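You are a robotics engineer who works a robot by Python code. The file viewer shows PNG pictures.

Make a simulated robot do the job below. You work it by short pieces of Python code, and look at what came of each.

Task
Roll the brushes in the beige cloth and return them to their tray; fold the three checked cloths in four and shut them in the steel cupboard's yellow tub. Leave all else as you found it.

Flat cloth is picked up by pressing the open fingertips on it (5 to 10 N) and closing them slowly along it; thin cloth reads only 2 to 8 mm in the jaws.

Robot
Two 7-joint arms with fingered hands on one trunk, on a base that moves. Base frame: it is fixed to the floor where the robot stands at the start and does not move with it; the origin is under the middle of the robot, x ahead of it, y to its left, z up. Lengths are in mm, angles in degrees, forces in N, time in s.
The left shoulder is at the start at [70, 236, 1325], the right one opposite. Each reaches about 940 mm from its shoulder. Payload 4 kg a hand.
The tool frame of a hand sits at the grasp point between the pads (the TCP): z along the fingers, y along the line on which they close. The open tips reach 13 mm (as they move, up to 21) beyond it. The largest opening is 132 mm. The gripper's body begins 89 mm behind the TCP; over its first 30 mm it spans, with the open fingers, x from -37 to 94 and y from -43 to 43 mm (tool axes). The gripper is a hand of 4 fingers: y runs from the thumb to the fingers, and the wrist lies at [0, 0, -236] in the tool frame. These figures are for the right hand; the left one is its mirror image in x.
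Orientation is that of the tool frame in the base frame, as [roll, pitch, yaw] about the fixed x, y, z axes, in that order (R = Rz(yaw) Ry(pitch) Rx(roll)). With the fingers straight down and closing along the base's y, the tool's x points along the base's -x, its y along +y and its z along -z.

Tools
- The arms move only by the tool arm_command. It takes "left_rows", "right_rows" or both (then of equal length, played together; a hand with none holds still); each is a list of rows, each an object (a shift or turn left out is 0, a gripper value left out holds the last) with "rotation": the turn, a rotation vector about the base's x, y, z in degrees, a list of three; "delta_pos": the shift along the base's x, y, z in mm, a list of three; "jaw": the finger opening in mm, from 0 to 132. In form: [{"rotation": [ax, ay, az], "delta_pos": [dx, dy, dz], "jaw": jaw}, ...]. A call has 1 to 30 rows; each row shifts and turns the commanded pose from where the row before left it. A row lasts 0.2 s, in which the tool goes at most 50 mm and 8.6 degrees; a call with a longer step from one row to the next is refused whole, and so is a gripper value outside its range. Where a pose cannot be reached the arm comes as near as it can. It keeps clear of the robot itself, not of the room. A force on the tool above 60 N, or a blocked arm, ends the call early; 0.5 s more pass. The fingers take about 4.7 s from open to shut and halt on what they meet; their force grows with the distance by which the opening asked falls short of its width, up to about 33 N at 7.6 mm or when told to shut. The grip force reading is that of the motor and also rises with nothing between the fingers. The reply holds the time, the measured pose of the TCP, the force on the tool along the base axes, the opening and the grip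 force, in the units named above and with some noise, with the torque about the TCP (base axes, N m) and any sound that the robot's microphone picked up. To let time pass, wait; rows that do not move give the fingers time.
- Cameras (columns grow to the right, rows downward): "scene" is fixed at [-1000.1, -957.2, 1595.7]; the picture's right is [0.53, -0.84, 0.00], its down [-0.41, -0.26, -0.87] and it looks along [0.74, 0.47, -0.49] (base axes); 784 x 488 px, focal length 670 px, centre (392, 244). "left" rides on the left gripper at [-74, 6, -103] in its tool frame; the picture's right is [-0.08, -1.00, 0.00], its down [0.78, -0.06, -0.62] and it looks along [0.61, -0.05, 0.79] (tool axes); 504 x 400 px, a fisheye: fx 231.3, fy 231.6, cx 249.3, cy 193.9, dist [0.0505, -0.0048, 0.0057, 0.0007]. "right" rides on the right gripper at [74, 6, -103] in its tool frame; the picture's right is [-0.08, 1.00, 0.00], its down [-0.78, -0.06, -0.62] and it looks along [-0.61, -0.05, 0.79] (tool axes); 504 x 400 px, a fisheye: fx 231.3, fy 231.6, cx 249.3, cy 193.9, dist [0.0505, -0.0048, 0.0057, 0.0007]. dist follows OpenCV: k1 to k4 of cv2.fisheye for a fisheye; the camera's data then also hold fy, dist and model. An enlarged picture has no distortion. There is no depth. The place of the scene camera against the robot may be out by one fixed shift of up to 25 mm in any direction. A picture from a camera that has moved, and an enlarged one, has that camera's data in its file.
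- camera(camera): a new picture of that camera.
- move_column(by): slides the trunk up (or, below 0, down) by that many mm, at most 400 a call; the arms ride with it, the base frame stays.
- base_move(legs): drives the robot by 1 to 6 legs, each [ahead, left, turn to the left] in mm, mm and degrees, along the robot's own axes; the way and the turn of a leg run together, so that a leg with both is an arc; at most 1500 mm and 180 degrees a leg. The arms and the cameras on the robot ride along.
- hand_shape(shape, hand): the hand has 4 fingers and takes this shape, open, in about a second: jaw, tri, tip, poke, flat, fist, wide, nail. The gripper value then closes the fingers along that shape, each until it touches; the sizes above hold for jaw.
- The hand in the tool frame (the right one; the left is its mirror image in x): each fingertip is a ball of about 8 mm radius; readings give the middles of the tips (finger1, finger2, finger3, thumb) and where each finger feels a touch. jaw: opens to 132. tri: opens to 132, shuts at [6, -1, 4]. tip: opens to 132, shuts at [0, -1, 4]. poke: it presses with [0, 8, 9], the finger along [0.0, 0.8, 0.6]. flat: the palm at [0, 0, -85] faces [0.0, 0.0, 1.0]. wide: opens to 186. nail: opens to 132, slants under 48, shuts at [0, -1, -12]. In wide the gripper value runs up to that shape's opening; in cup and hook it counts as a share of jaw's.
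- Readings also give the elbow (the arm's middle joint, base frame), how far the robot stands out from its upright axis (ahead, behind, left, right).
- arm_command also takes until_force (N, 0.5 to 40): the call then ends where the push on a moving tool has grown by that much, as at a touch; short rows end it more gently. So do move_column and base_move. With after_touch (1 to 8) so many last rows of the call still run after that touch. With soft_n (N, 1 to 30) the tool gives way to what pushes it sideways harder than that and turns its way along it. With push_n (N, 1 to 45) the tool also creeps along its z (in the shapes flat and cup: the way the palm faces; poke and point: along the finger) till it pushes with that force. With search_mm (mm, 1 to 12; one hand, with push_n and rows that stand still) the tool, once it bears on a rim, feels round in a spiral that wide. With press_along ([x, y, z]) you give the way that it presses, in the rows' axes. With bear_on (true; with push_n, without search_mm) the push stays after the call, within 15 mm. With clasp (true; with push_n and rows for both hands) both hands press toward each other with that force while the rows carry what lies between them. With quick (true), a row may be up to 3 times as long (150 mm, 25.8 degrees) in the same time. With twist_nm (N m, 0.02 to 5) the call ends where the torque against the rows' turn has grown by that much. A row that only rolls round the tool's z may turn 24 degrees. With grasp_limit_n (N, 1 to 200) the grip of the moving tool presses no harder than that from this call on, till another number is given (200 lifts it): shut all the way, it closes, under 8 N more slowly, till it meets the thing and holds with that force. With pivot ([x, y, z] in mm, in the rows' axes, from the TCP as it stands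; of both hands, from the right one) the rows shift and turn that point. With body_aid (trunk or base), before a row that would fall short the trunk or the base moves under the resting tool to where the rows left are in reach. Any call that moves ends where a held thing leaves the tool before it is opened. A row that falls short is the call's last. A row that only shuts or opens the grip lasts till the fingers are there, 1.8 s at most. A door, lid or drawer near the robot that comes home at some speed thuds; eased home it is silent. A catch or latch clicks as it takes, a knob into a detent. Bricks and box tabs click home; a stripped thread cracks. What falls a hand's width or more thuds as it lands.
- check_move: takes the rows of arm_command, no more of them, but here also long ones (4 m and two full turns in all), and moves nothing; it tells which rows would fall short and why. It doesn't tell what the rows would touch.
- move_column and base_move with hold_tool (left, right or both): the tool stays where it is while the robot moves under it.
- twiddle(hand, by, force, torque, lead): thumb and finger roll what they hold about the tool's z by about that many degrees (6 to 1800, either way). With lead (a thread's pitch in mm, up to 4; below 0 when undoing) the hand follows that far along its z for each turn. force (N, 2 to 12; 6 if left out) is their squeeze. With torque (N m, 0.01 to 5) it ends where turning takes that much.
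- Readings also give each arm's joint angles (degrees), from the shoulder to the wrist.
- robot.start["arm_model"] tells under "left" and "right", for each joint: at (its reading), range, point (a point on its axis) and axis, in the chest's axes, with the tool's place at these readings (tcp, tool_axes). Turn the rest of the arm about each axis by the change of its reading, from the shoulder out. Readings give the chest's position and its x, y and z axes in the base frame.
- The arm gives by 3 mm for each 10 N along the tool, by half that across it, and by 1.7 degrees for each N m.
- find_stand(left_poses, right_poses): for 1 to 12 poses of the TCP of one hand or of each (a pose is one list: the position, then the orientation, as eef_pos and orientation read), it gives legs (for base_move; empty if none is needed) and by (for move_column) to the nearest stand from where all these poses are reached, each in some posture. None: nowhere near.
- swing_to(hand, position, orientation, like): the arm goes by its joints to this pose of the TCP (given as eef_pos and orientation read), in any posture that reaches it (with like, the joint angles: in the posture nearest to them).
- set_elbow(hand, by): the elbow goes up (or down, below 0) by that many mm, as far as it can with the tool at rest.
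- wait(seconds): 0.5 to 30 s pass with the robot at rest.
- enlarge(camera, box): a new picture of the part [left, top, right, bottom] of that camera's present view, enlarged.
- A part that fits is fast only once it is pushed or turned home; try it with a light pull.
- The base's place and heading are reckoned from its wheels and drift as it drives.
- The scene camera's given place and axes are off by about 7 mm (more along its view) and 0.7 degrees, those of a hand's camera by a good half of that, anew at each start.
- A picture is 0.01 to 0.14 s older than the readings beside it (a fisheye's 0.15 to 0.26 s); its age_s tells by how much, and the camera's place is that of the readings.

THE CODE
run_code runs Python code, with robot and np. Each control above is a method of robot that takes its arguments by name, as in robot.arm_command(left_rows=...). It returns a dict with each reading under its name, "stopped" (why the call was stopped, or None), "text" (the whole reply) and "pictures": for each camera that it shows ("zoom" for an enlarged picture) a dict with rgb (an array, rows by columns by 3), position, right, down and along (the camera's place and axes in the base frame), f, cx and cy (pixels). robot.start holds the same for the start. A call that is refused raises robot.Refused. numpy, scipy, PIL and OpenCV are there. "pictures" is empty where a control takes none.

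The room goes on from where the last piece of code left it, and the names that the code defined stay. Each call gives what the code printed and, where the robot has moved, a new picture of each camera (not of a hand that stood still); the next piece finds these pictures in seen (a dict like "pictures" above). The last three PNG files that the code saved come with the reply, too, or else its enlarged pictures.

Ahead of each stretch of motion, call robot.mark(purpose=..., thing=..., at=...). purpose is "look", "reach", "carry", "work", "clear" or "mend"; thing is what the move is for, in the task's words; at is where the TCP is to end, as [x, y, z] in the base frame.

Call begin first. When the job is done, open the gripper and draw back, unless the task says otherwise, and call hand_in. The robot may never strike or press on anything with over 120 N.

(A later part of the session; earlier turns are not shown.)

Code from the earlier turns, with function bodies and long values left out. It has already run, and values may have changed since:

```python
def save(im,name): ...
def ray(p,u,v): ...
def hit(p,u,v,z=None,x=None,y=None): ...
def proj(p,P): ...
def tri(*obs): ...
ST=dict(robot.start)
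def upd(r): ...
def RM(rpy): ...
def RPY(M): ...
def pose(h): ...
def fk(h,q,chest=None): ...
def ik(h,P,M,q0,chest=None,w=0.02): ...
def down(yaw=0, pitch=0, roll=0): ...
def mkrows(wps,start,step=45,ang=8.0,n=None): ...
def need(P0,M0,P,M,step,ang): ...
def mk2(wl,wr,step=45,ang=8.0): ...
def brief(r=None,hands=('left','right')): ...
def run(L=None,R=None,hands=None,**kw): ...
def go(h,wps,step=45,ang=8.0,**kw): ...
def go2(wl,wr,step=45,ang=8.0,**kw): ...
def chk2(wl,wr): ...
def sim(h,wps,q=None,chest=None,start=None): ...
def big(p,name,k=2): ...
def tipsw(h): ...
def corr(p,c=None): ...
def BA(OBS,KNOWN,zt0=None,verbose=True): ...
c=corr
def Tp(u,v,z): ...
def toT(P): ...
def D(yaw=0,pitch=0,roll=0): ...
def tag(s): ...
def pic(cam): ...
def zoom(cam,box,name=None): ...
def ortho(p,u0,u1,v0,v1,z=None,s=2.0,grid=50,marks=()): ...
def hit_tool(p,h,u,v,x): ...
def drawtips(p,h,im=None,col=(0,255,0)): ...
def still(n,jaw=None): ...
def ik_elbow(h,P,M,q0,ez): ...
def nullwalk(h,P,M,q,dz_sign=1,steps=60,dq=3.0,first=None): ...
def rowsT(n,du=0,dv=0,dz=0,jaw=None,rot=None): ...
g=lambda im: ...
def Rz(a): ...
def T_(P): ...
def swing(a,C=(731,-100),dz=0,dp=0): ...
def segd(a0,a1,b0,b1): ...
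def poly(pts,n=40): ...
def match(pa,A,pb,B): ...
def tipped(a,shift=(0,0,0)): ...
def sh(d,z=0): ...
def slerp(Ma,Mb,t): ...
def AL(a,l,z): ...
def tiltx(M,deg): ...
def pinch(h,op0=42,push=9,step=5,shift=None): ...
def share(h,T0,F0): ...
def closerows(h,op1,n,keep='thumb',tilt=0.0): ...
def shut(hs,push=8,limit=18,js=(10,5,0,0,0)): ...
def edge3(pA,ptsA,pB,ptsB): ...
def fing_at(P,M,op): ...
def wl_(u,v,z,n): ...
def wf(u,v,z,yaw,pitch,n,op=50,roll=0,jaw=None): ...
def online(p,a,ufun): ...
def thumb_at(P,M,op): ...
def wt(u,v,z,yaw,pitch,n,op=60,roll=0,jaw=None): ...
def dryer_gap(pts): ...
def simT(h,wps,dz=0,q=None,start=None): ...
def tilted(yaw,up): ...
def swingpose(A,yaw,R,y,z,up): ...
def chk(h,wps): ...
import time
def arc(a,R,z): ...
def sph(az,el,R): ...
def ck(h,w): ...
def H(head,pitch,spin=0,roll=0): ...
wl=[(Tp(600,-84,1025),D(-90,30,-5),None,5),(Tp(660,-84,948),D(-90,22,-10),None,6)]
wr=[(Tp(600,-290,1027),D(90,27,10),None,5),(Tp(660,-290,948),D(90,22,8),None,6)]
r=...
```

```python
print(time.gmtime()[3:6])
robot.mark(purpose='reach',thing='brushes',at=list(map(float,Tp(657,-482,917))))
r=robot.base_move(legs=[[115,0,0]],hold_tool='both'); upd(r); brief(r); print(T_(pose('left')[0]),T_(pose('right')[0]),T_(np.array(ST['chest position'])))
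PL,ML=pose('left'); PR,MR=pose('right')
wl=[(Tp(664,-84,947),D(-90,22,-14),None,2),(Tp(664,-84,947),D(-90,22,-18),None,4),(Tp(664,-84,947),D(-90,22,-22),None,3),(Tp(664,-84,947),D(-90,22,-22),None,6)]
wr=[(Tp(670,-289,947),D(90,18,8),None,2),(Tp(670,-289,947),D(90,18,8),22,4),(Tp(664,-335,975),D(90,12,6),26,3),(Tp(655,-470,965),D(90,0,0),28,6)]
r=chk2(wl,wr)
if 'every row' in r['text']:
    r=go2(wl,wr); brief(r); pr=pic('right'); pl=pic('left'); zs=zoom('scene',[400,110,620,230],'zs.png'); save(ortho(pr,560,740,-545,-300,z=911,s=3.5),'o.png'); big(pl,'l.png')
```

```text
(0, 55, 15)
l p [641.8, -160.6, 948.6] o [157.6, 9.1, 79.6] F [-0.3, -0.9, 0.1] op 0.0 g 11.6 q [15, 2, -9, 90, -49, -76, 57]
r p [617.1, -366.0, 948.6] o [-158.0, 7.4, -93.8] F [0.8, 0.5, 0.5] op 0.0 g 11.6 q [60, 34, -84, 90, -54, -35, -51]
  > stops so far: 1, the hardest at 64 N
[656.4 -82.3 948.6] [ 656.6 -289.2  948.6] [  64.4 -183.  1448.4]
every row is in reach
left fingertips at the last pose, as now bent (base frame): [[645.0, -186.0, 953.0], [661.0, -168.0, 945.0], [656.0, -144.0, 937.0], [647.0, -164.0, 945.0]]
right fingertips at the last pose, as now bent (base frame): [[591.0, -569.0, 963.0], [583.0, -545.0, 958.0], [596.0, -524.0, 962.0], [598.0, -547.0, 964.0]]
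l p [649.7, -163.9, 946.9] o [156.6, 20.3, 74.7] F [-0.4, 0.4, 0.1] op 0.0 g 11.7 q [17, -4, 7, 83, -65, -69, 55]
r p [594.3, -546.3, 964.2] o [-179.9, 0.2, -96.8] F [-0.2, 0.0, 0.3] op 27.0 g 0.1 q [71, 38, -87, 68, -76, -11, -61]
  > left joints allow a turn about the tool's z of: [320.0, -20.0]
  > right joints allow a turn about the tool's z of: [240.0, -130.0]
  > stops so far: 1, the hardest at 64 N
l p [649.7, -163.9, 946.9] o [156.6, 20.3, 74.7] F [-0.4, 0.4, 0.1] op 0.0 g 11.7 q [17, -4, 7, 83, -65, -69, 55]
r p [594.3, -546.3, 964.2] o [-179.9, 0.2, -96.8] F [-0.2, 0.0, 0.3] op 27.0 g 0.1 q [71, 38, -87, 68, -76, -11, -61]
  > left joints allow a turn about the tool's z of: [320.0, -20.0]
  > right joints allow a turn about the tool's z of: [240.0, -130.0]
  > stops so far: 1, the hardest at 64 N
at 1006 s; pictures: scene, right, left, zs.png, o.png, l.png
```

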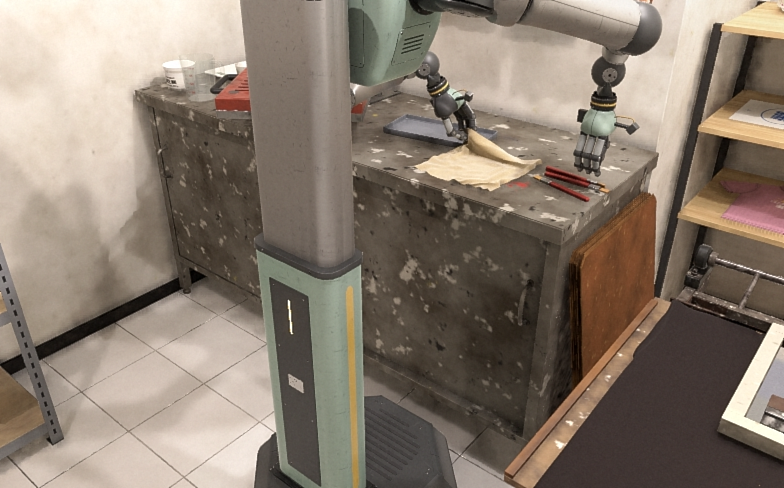

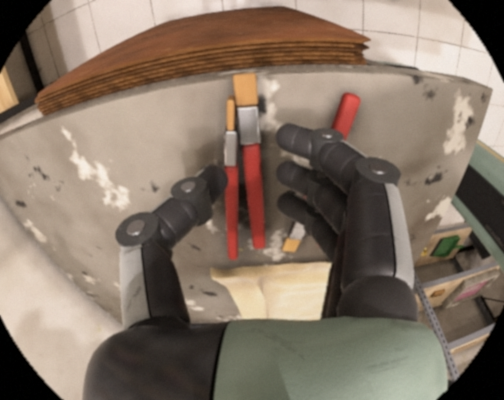

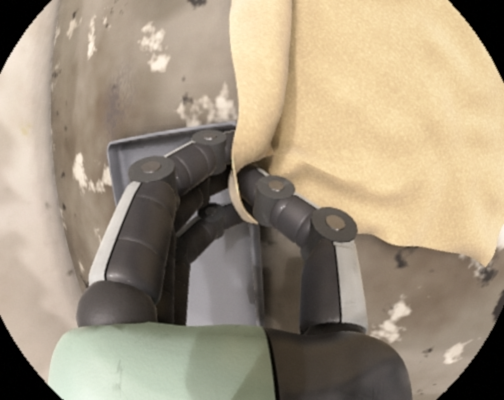

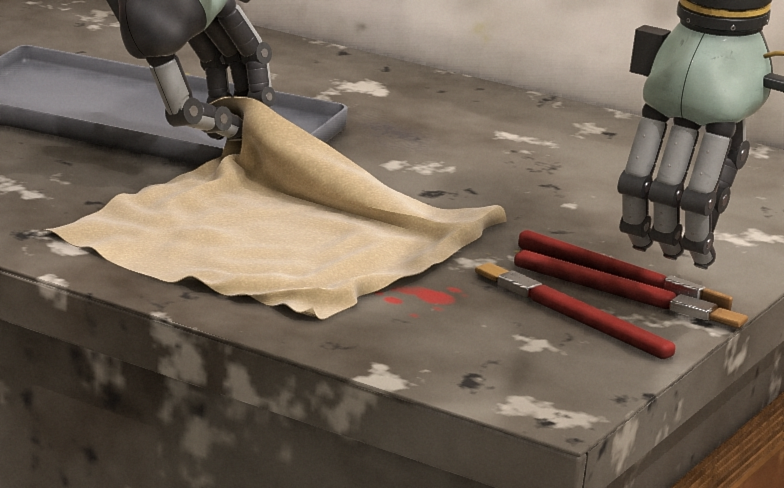

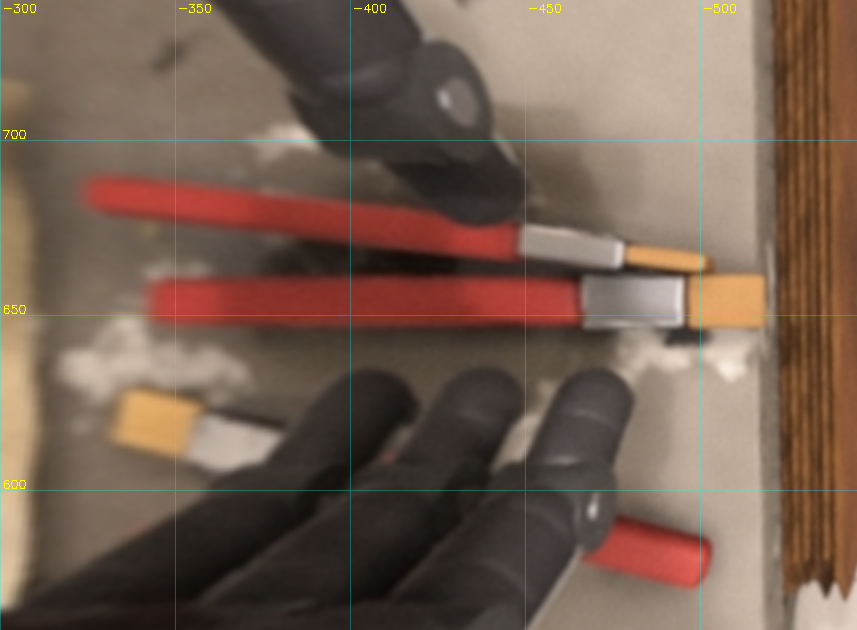

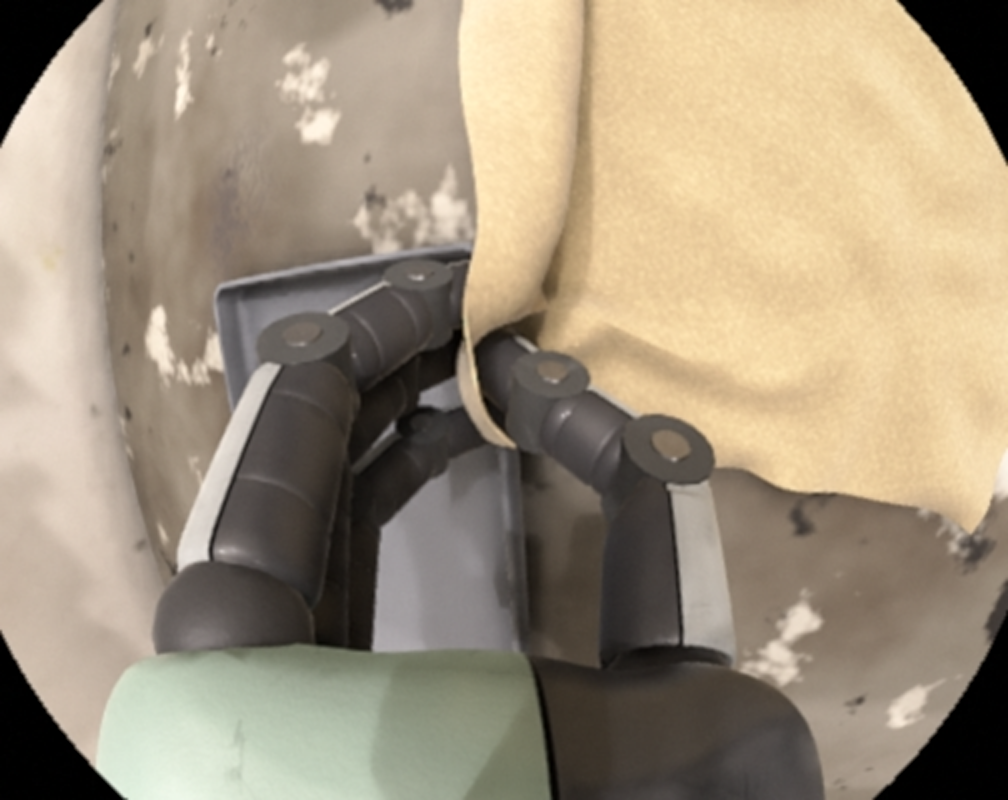

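```python
robot.mark(purpose='reach',thing='brushes',at=list(map(float,Tp(587,-470,916.5))))
w=[(Tp(587,-470,945),D(76,0,0),26,4),(Tp(587,-470,916.5),D(76,0,0),26,3)]
r=go('right',w)
r=run(R=[dict(delta_pos=[0,0,0],rotation=[0,0,0],jaw=j) for j in (18,12,5,0,0)],grasp_limit_n=22); brief(None,('right',))
if 11<ST['right_opening']<17:
    robot.mark(purpose='carry',thing='brushes',at=list(map(float,Tp(636,-240,918))))
    w=[(Tp(587,-465,940),D(78,0,0),None,3),(Tp(605,-330,945),D(88,0,0),None,5),(Tp(618,-243,940),D(89,0,0),None,4)]
    t=ck('right',w); print(t)
    r=go('right',w); brief(r,('right',)); pr=pic('right'); pl=pic('left'); zs=zoom('scene',[400,110,570,216],'zs.png'); big(pl,'l.png'); big(pr,'r.png')
```

```text
r p [526.2, -536.5, 916.6] o [179.9, 0.0, -110.8] F [0.3, -0.5, 1.0] op 25.5 g 0.0 q [65, 44, -90, 82, -70, -15, -40]
  > right joints allow a turn about the tool's z of: [220.0, -140.0]
  > stops so far: 1, the hardest at 64 N
r p [526.4, -536.4, 916.5] o [179.9, 0.1, -110.7] F [-0.2, -0.2, 0.1] op 16.5 g 22.0 q [65, 44, -90, 82, -70, -15, -41]
  > right joints allow a turn about the tool's z of: [220.0, -140.0]
  > stops so far: 1, the hardest at 64 N
r p [526.4, -536.4, 916.5] o [179.9, 0.1, -110.7] F [-0.2, -0.2, 0.1] op 16.5 g 22.0 q [65, 44, -90, 82, -70, -15, -41]
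every row is in reach
r p [584.5, -315.6, 940.8] o [179.8, -0.2, -98.5] F [0.6, -0.6, -0.1] op 15.2 g 22.1 q [73, 13, -98, 68, -73, -11, -33]
  > right joints allow a turn about the tool's z of: [210.0, -160.0]
  > stops so far: 1, the hardest at 64 N
r p [584.5, -315.6, 940.8] o [179.8, -0.2, -98.5] F [0.6, -0.6, -0.1] op 15.2 g 22.1 q [73, 13, -98, 68, -73, -11, -33]
  > right joints allow a turn about the tool's z of: [210.0, -160.0]
  > stops so far: 1, the hardest at 64 N
at 1013 s; pictures: scene, right, zs.png, l.png, r.png
```

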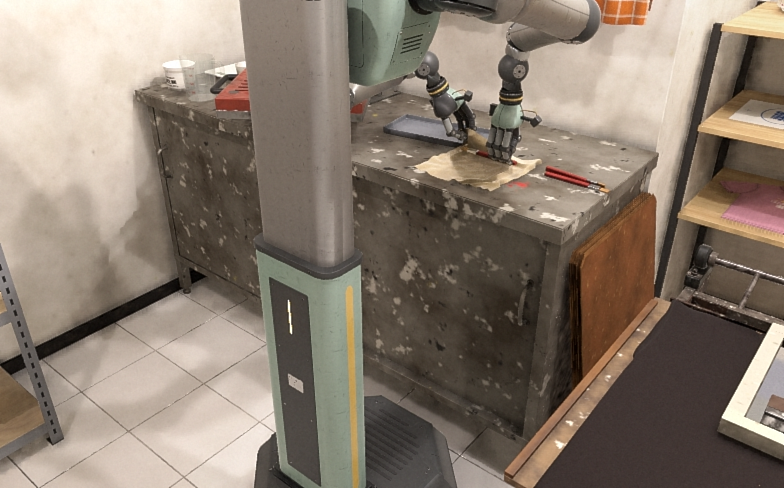

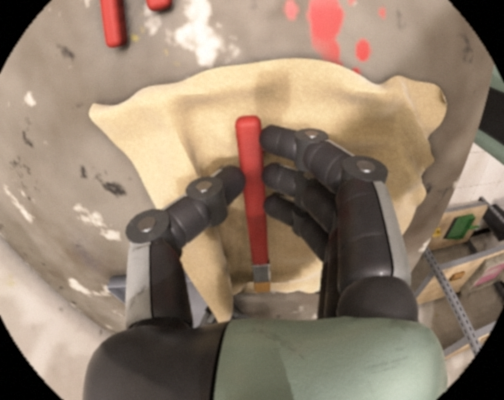

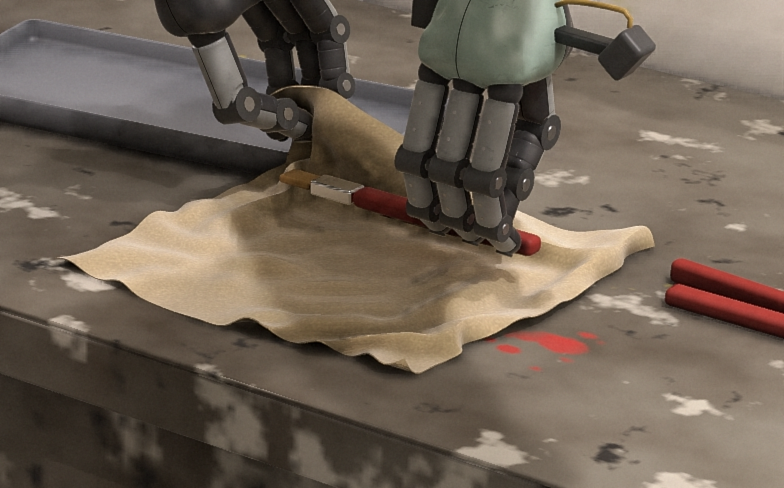

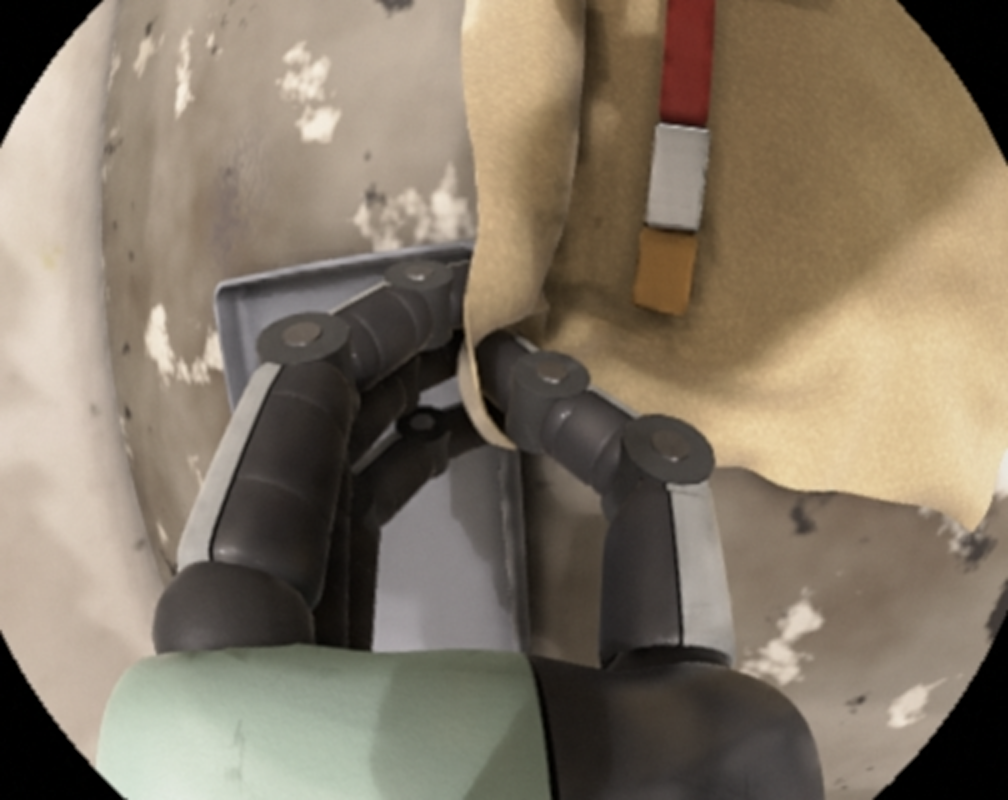

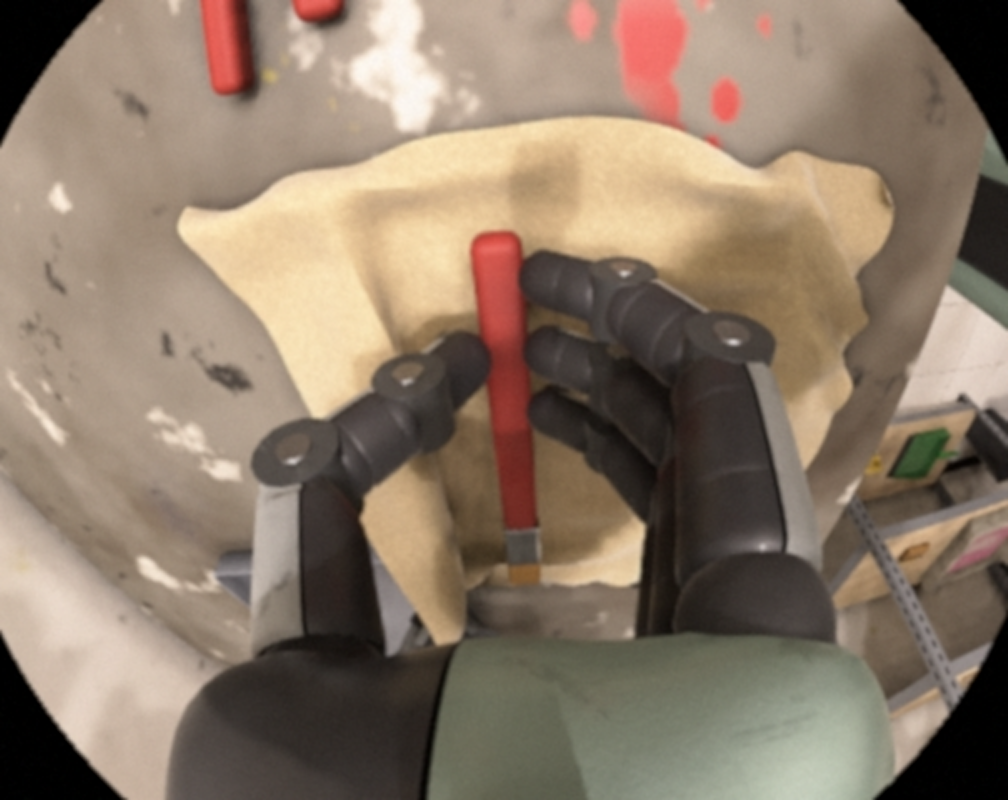

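```python
print('head',*[T_(x) if i==0 else x for i,x in enumerate(tri((c(pl),660/2,311/2),(c(zs),283,177)))])
print('tip',*[T_(x) if i==0 else x for i,x in enumerate(tri((c(pr),497/2,238/2),(c(zs),533,238)))])
for n,(p,q) in dict(FRc=(pr,(182,228)),redge=(pr,(480,127)),crease_r=(pr,(345,215)),crease_m=(pr,(395,340)),crease_l=(pr,(450,520)),ledge=(pl,(715,465)),NL=(pl,(975,530)),NR=(pr,(888,185))).items():
    print(n,T_(hit(c(p),q[0]/2,q[1]/2,z=905)))
save(ortho(pr,440,760,-340,-40,z=905,s=2.5),'o.png')
```

```text
head [ 623.3 -103.8  928.5] [2.2, 2.2]
tip [ 614.3 -279.9  938.7] [2.8, 2.8]
FRc [ 722.9 -288.5  905. ]
redge [ 615.5 -300.3  905. ]
crease_r [ 661.3 -279.9  905. ]
crease_m [ 655.5 -231.8  905. ]
crease_l [ 654.6 -123.4  905. ]
ledge [593.2 -49.6 905. ]
NL [476.4 -40.9 905. ]
NR [ 471.3 -281.8  905. ]
at 1013 s; pictures: o.png
```

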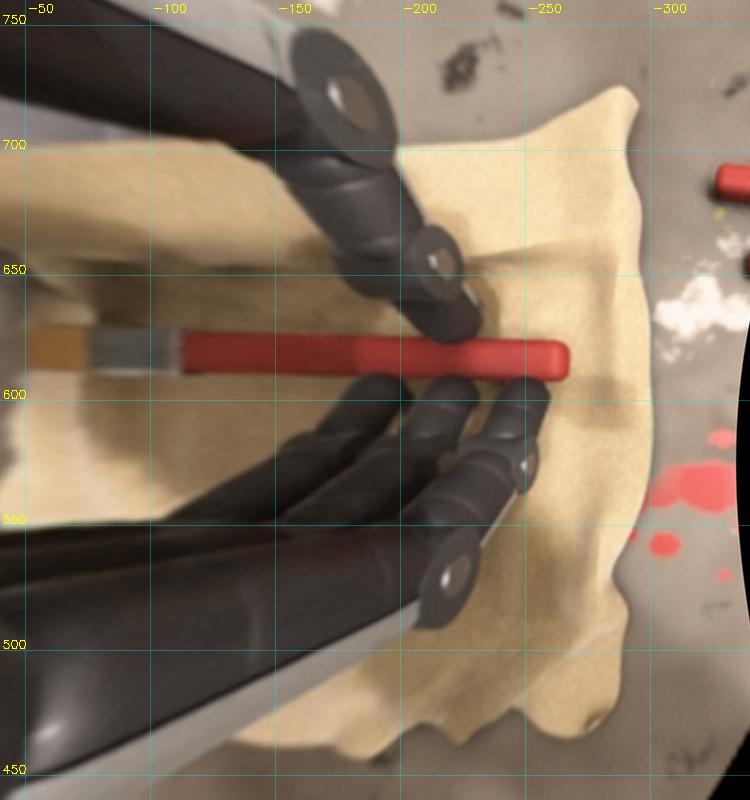

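```python
w=[(Tp(630,-229,929),D(91,0,2),None,3),(Tp(640,-226,923),D(91,0,2),None,3),(Tp(640,-226,919.0),D(91,0,1),None,4)]
print(ck('right',w))
r=go('right',w); brief(None,('right',))
P,M=pose('right')
w=[(P,M,22,3),(P+Tp(-2,-3,30),M,24,3),(Tp(645,-330,955),D(90,0,0),24,4),(Tp(650,-366,945),D(90,0,0),24,3)]
robot.mark(purpose='reach',thing='brushes',at=list(map(float,Tp(652,-366,917))))
r=go('right',w); brief(r,('right',)); pr=pic('right'); pl=pic('left'); zs=zoom('scene',[400,110,620,230],'zs.png'); big(pl,'l.png'); save(ortho(pr,600,720,-460,-300,z=911,s=5,marks=[T_(x) for x in tipsw('right')]),'o.png')
```

```text
every row is in reach
r p [608.3, -301.9, 918.8] o [-179.8, 0.7, -95.6] F [0.2, -0.5, 0.6] op 15.0 g 22.2 q [72, 8, -100, 57, -69, -8, -41]
  > right joints allow a turn about the tool's z of: [360.0, -160.0]
  > stops so far: 1, the hardest at 64 N
r p [608.3, -301.9, 918.8] o [-179.8, 0.7, -95.6] F [0.2, -0.5, 0.6] op 15.0 g 22.2 q [72, 8, -100, 57, -69, -8, -41]
r p [601.6, -440.9, 945.6] o [-179.8, 0.2, -96.6] F [-0.1, -0.6, 0.0] op 23.8 g 0.1 q [75, 26, -99, 69, -70, -8, -47]
  > right joints allow a turn about the tool's z of: [230.0, -150.0]
  > stops so far: 1, the hardest at 64 N
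r p [601.6, -440.9, 945.6] o [-179.8, 0.2, -96.6] F [-0.1, -0.6, 0.0] op 23.8 g 0.1 q [75, 26, -99, 69, -70, -8, -47]
  > right joints allow a turn about the tool's z of: [230.0, -150.0]
  > stops so far: 1, the hardest at 64 N
at 1020 s; pictures: scene, right, zs.png, l.png, o.png
```

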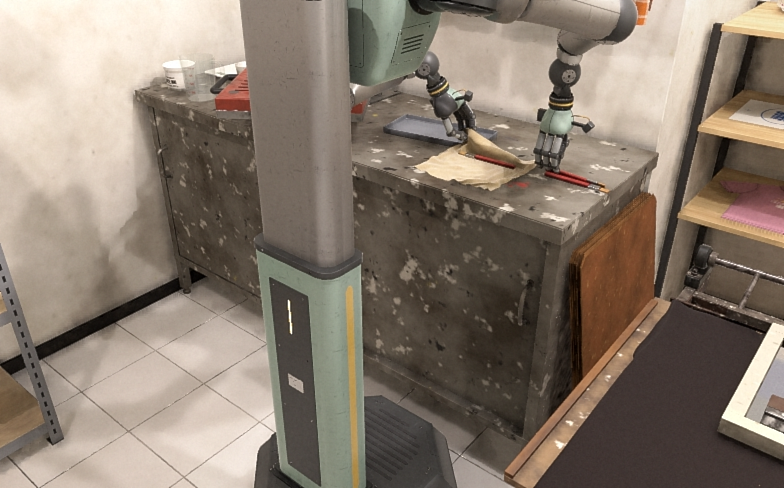

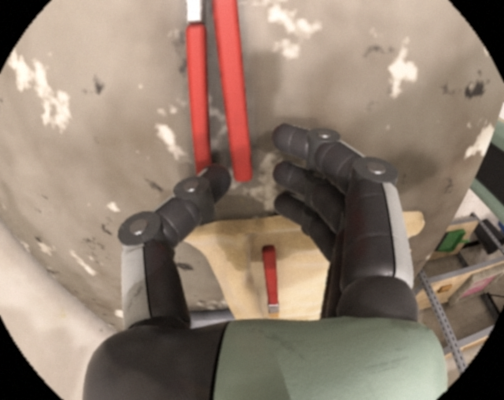

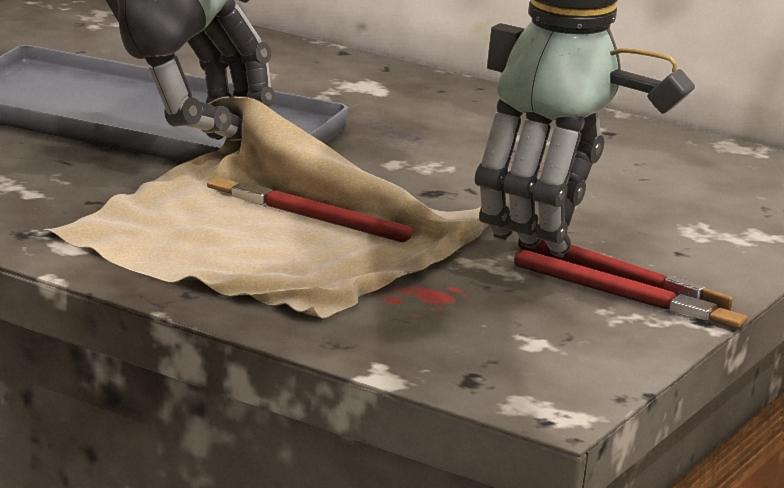

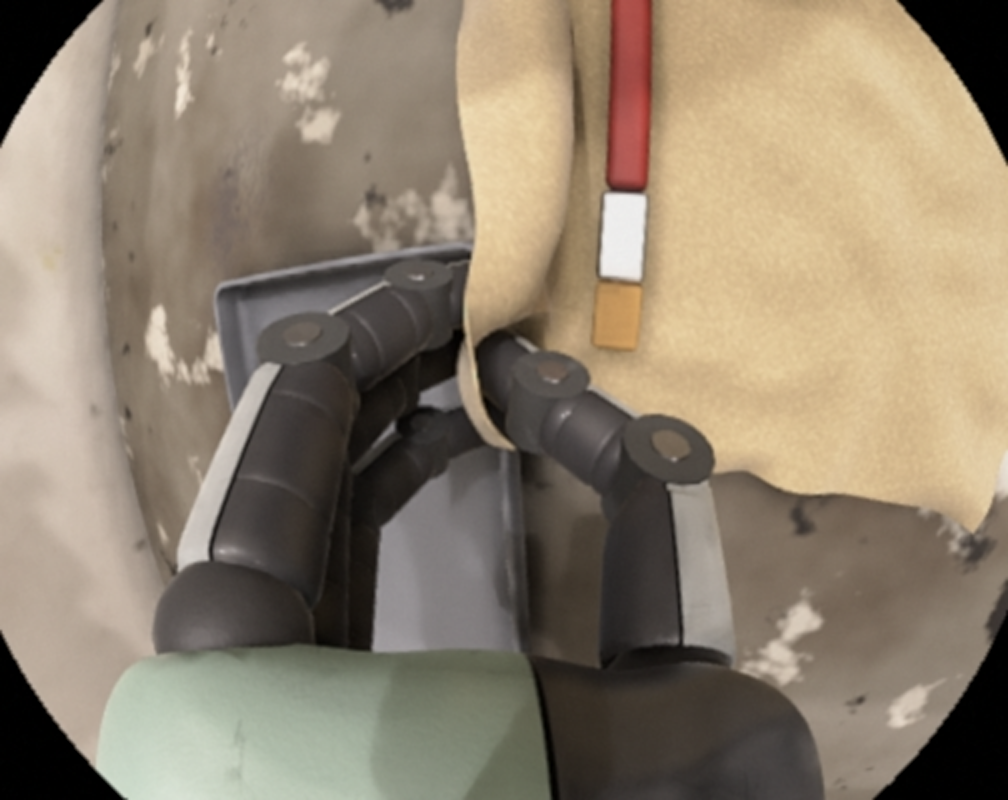

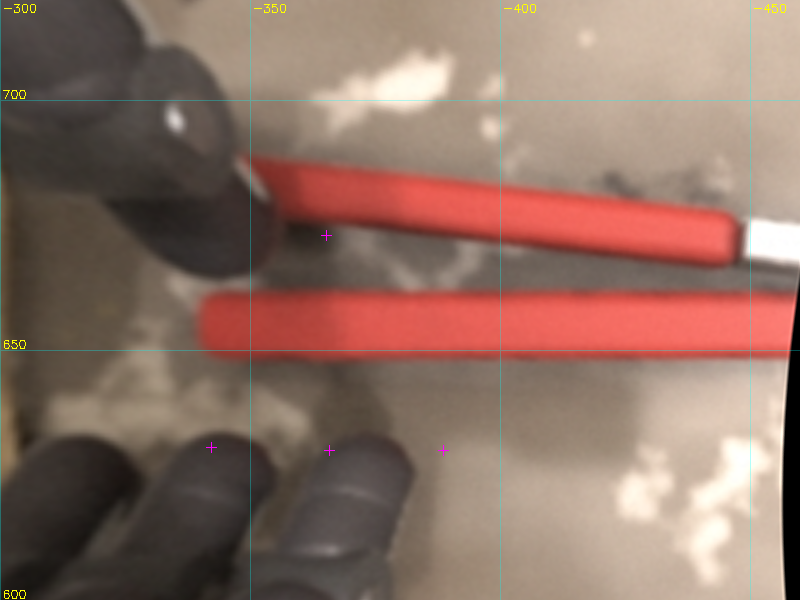

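```python
import time,inspect
ps=pic('scene'); pr=pic('right'); pl=pic('left')
from PIL import Image
Image.fromarray(ps['rgb']).save('s.png'); 
Image.fromarray(pr['rgb']).resize((1008,800)).save('r.png'); Image.fromarray(pl['rgb']).resize((1008,800)).save('l.png')
for h in ['left','right']:
    P,M=pose(h); print(h,T_(P),[np.round(T_(t)) for t in tipsw(h)])
```

```text
left [664.3 -84.1 946.8] [array([ 662., -107.,  952.]), array([677., -86., 944.]), array([669., -63., 938.]), array([662., -85., 945.])]
right [ 650.2 -365.4  945.6] [array([ 630., -389.,  941.]), array([ 630., -366.,  940.]), array([ 630., -342.,  941.]), array([ 673., -365.,  942.])]
at 1020 s; pictures: s.png, r.png, l.png
```

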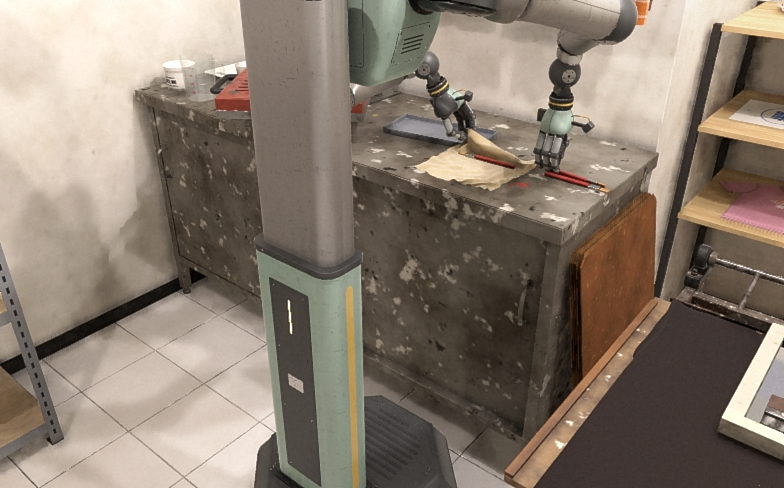

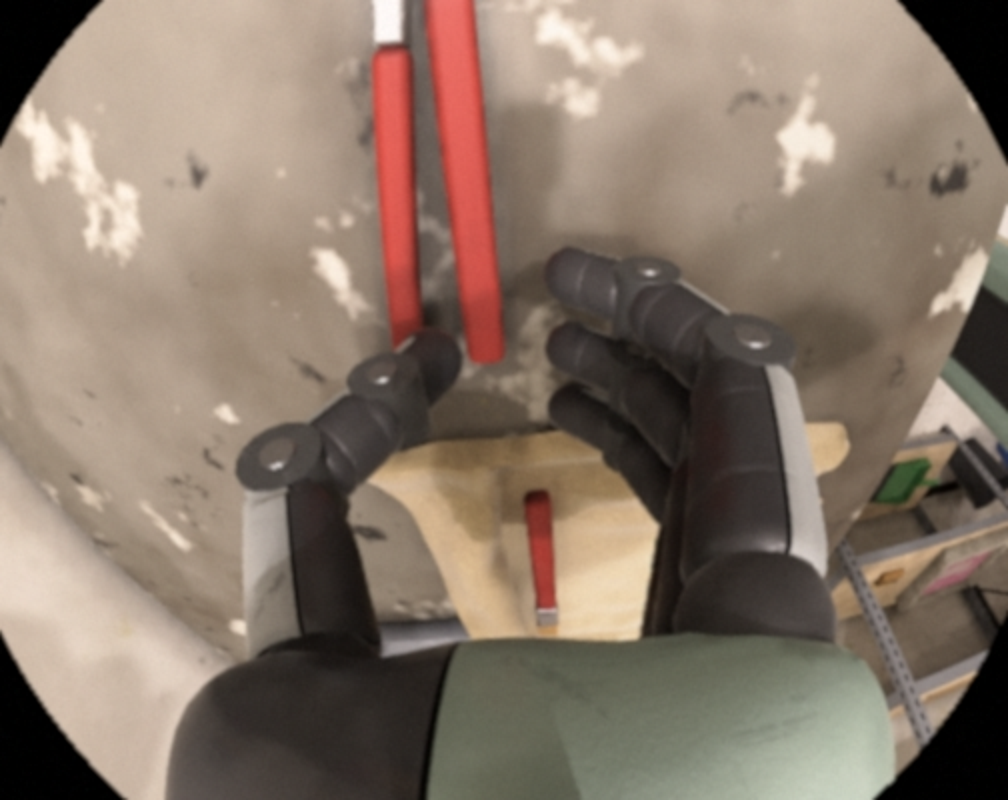

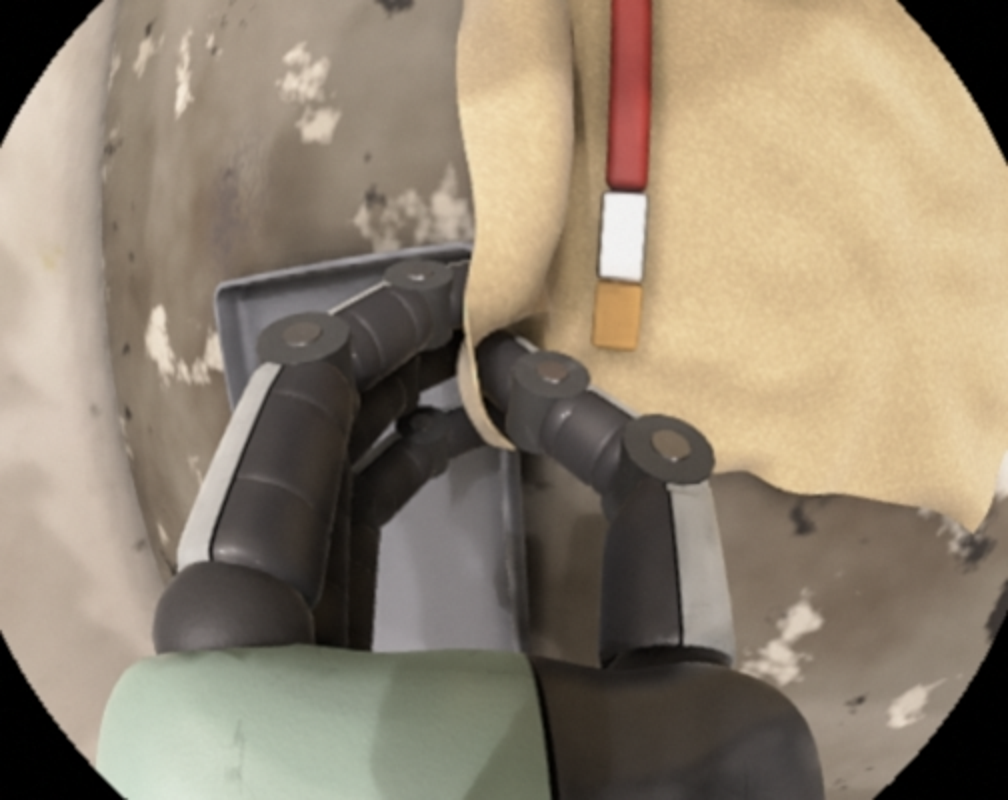

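```python
im=ortho(pr,600,760,-540,-280,z=911,s=4,grid=20)
save(im,'o.png')
```

```text
at 1020 s; pictures: o.png
```

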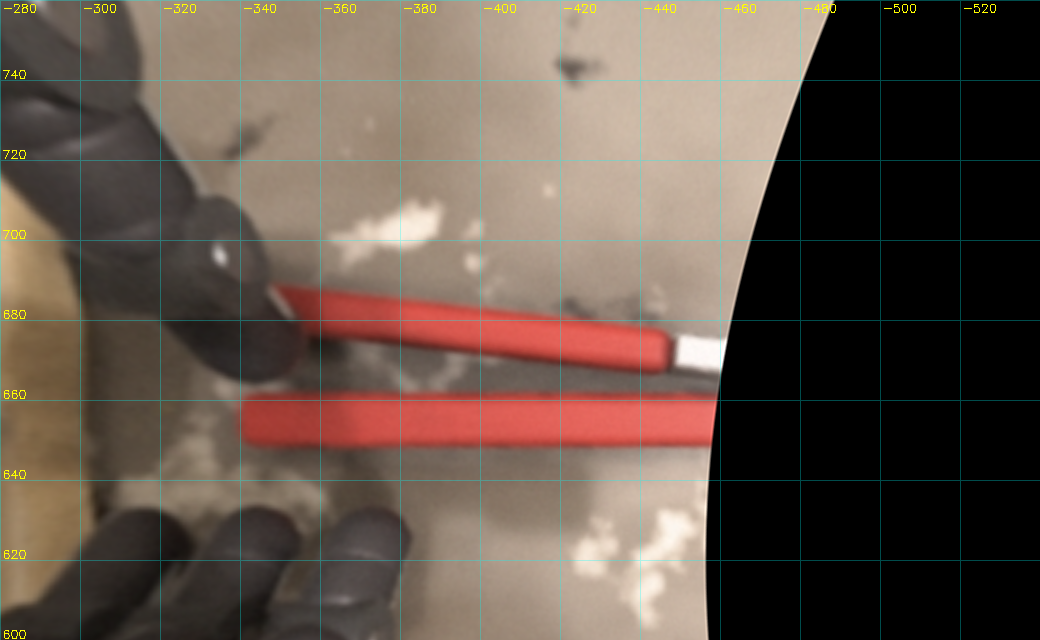

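```python
print('left cam',T_(np.array(pl['position'])))
robot.mark(purpose="reach",thing="brush",at=list(map(float,Tp(655,-460,916.5))))
w=[wt(669,-349,925,90,0,2,op=24),wt(669,-349,912.5,90,0,3,op=24)]
print(ck('right',w))
r=go('right',w,until_force=4)
print([np.round(T_(t)) for t in tipsw('right')])
```

```text
left cam [ 623.9 -114.3 1064.2]
every row is in reach
STOPPED: stopped in row 5 (right hand): the force on the tool changed by as much as was asked; the commanded pose now lies on the row's line, as far along as the tool got
r p [601.1, -424.1, 922.9] o [179.9, 0.1, -97.0] F [0.1, 0.2, 0.3] op 24.2 g 0.1 q [73, 23, -99, 66, -69, -8, -47]
  > right joints allow a turn about the tool's z of: [230.0, -150.0]
  > stops so far: 1, the hardest at 64 N
  > stopped in row 5 (right hand): the force on the tool changed by as much as was asked; the commanded pose now lies on the row's line, as far along as the tool got
[array([ 627., -372.,  918.]), array([ 628., -349.,  918.]), array([ 628., -326.,  918.]), array([ 670., -349.,  919.])]
at 1022 s; pictures: scene, right
```

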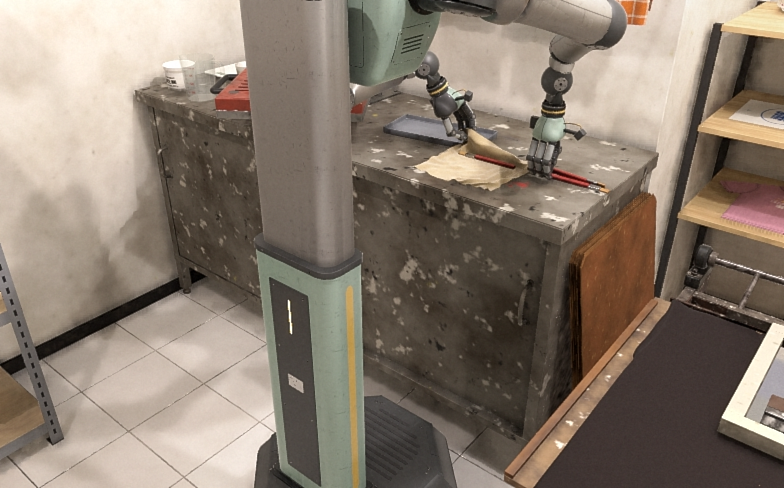

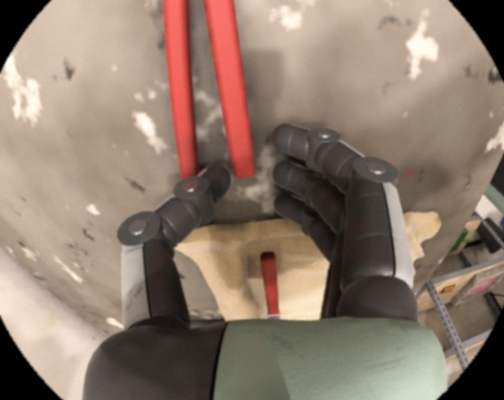

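```python
w=[wt(675,-352,918.5,90,0,2,op=24),wt(675,-358,912.5,90,0,3,op=24)]
r=go('right',w,until_force=8)
print([np.round(T_(t)) for t in tipsw('right')])
pr=pic('right'); big(pr,'r.png')
```

```text
r p [605.0, -434.3, 917.4] o [179.9, 0.1, -97.0] F [0.2, -0.4, 0.5] op 24.2 g 0.1 q [72, 23, -100, 64, -68, -7, -49]
  > right joints allow a turn about the tool's z of: [240.0, -150.0]
  > stops so far: 1, the hardest at 64 N
[array([ 632., -382.,  913.]), array([ 633., -359.,  912.]), array([ 633., -335.,  913.]), array([ 676., -359.,  914.])]
at 1023 s; pictures: scene, right, r.png
```

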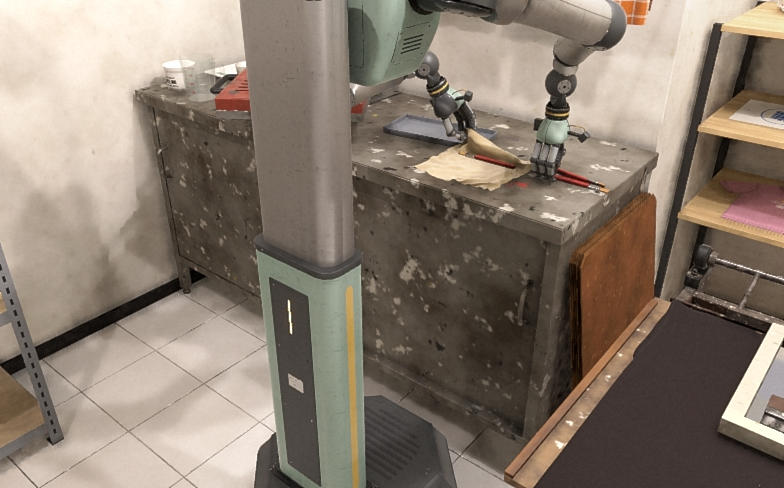

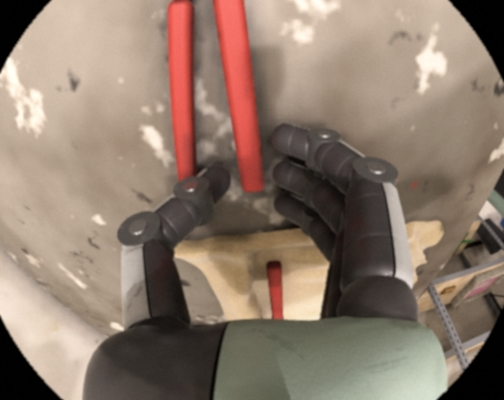

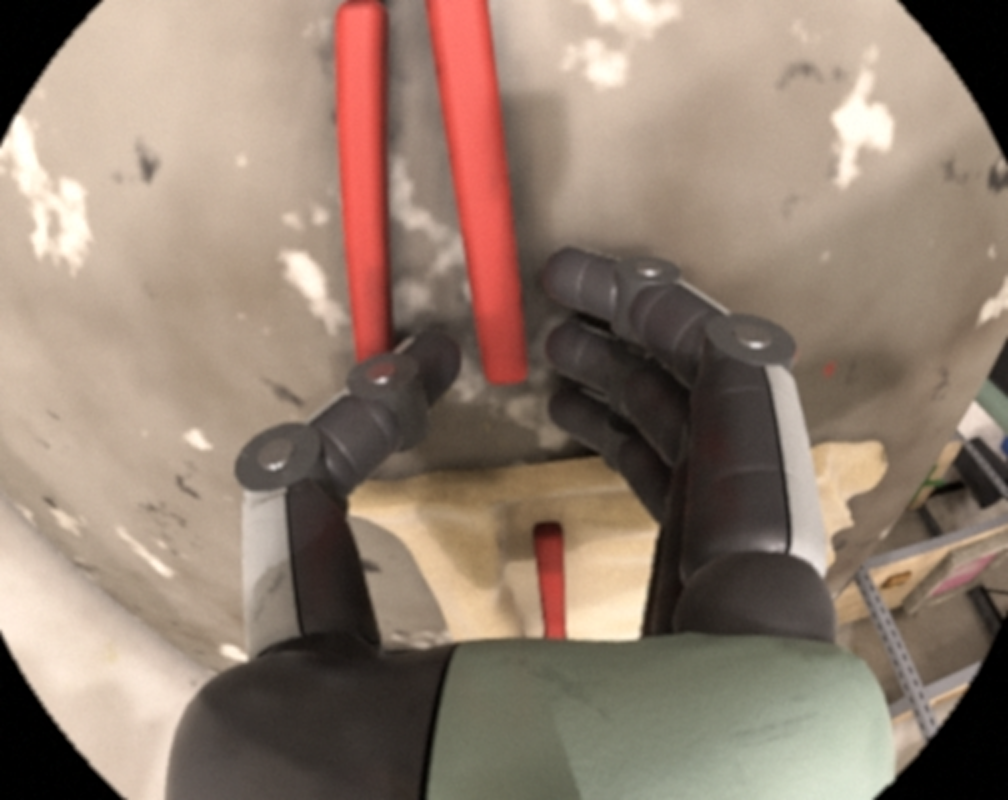

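```python
w=[(Tp(655.5,-460,916.8),D(90,0,0),None,8)]
r=go('right',w)
print([np.round(T_(t)) for t in tipsw('right')])
pr=pic('right'); save(ortho(pr,600,760,-560,-300,z=911,s=4,grid=20),'o.png')
```

```text
r p [596.0, -535.1, 917.0] o [180.0, 0.2, -96.9] F [-0.2, 0.9, 3.0] op 24.0 g 0.1 q [73, 33, -100, 64, -65, -4, -58]
  > right joints allow a turn about the tool's z of: [250.0, -140.0]
  > stops so far: 1, the hardest at 64 N
[array([ 636., -483.,  912.]), array([ 636., -460.,  912.]), array([ 636., -436.,  913.]), array([ 678., -460.,  914.])]
at 1025 s; pictures: scene, right, o.png
```

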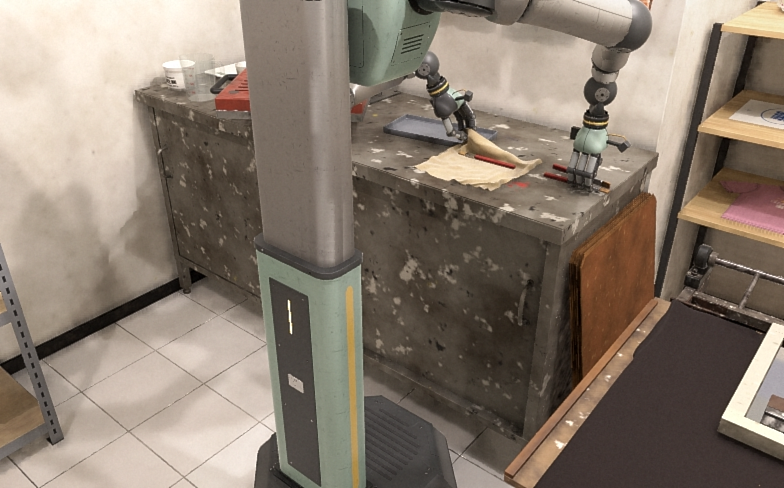

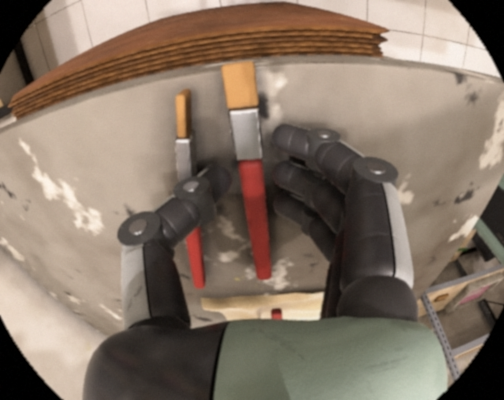

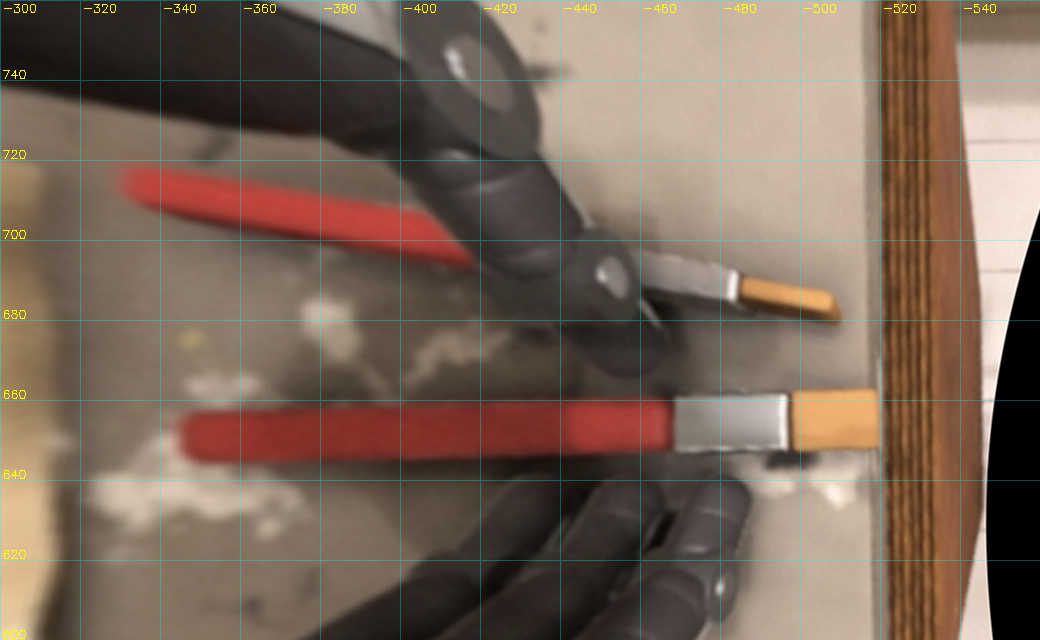

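```python
r=go('right',[(Tp(654.5,-460,916.5),D(90,0,0),14,2)])
r=run(R=still(2,0),grasp_limit_n=22)
print([np.round(T_(t)) for t in tipsw('right')])
robot.mark(purpose="carry",thing="brush",at=list(map(float,Tp(607,-204,919))))
w=[(Tp(653,-459,926),D(90,0,0),None,2),(Tp(635,-430,950),D(90,0,0),None,2),(Tp(607,-330,950),D(90,0,0),None,3),(Tp(606,-230,945),D(90,0,0),None,3),(Tp(606,-205,935),D(90,0,0),None,2)]
print(ck('right',w))
if 8<ST['right_opening']<18:
    r=go('right',w)
    pr=pic('right'); pl=pic('left'); big(pl,'l.png')
    save(ortho(pr,540,720,-320,-40,z=912,s=4,grid=20),'o.png')
```

```text
r p [594.1, -535.3, 915.8] o [180.0, -0.5, -96.9] F [0.4, 0.0, 0.8] op 16.0 g 9.1 q [73, 33, -101, 64, -66, -5, -58]
  > right joints allow a turn about the tool's z of: [250.0, -140.0]
  > stops so far: 1, the hardest at 64 N
r p [594.1, -535.0, 916.1] o [179.9, -0.5, -96.9] F [-0.2, -0.2, 0.6] op 14.2 g 21.7 q [73, 33, -101, 64, -66, -5, -58]
  > right joints allow a turn about the tool's z of: [250.0, -140.0]
  > stops so far: 1, the hardest at 64 N
[array([ 642., -483.,  911.]), array([ 641., -460.,  911.]), array([ 640., -437.,  913.]), array([ 668., -459.,  914.])]
every row is in reach
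r p [576.8, -277.8, 934.4] o [-180.0, 0.1, -96.9] F [0.1, -0.3, -0.4] op 14.0 g 21.7 q [72, 9, -98, 67, -73, -12, -32]
  > right joints allow a turn about the tool's z of: [210.0, -170.0]
  > stops so far: 1, the hardest at 64 N
at 1030 s; pictures: scene, right, l.png, o.png
```

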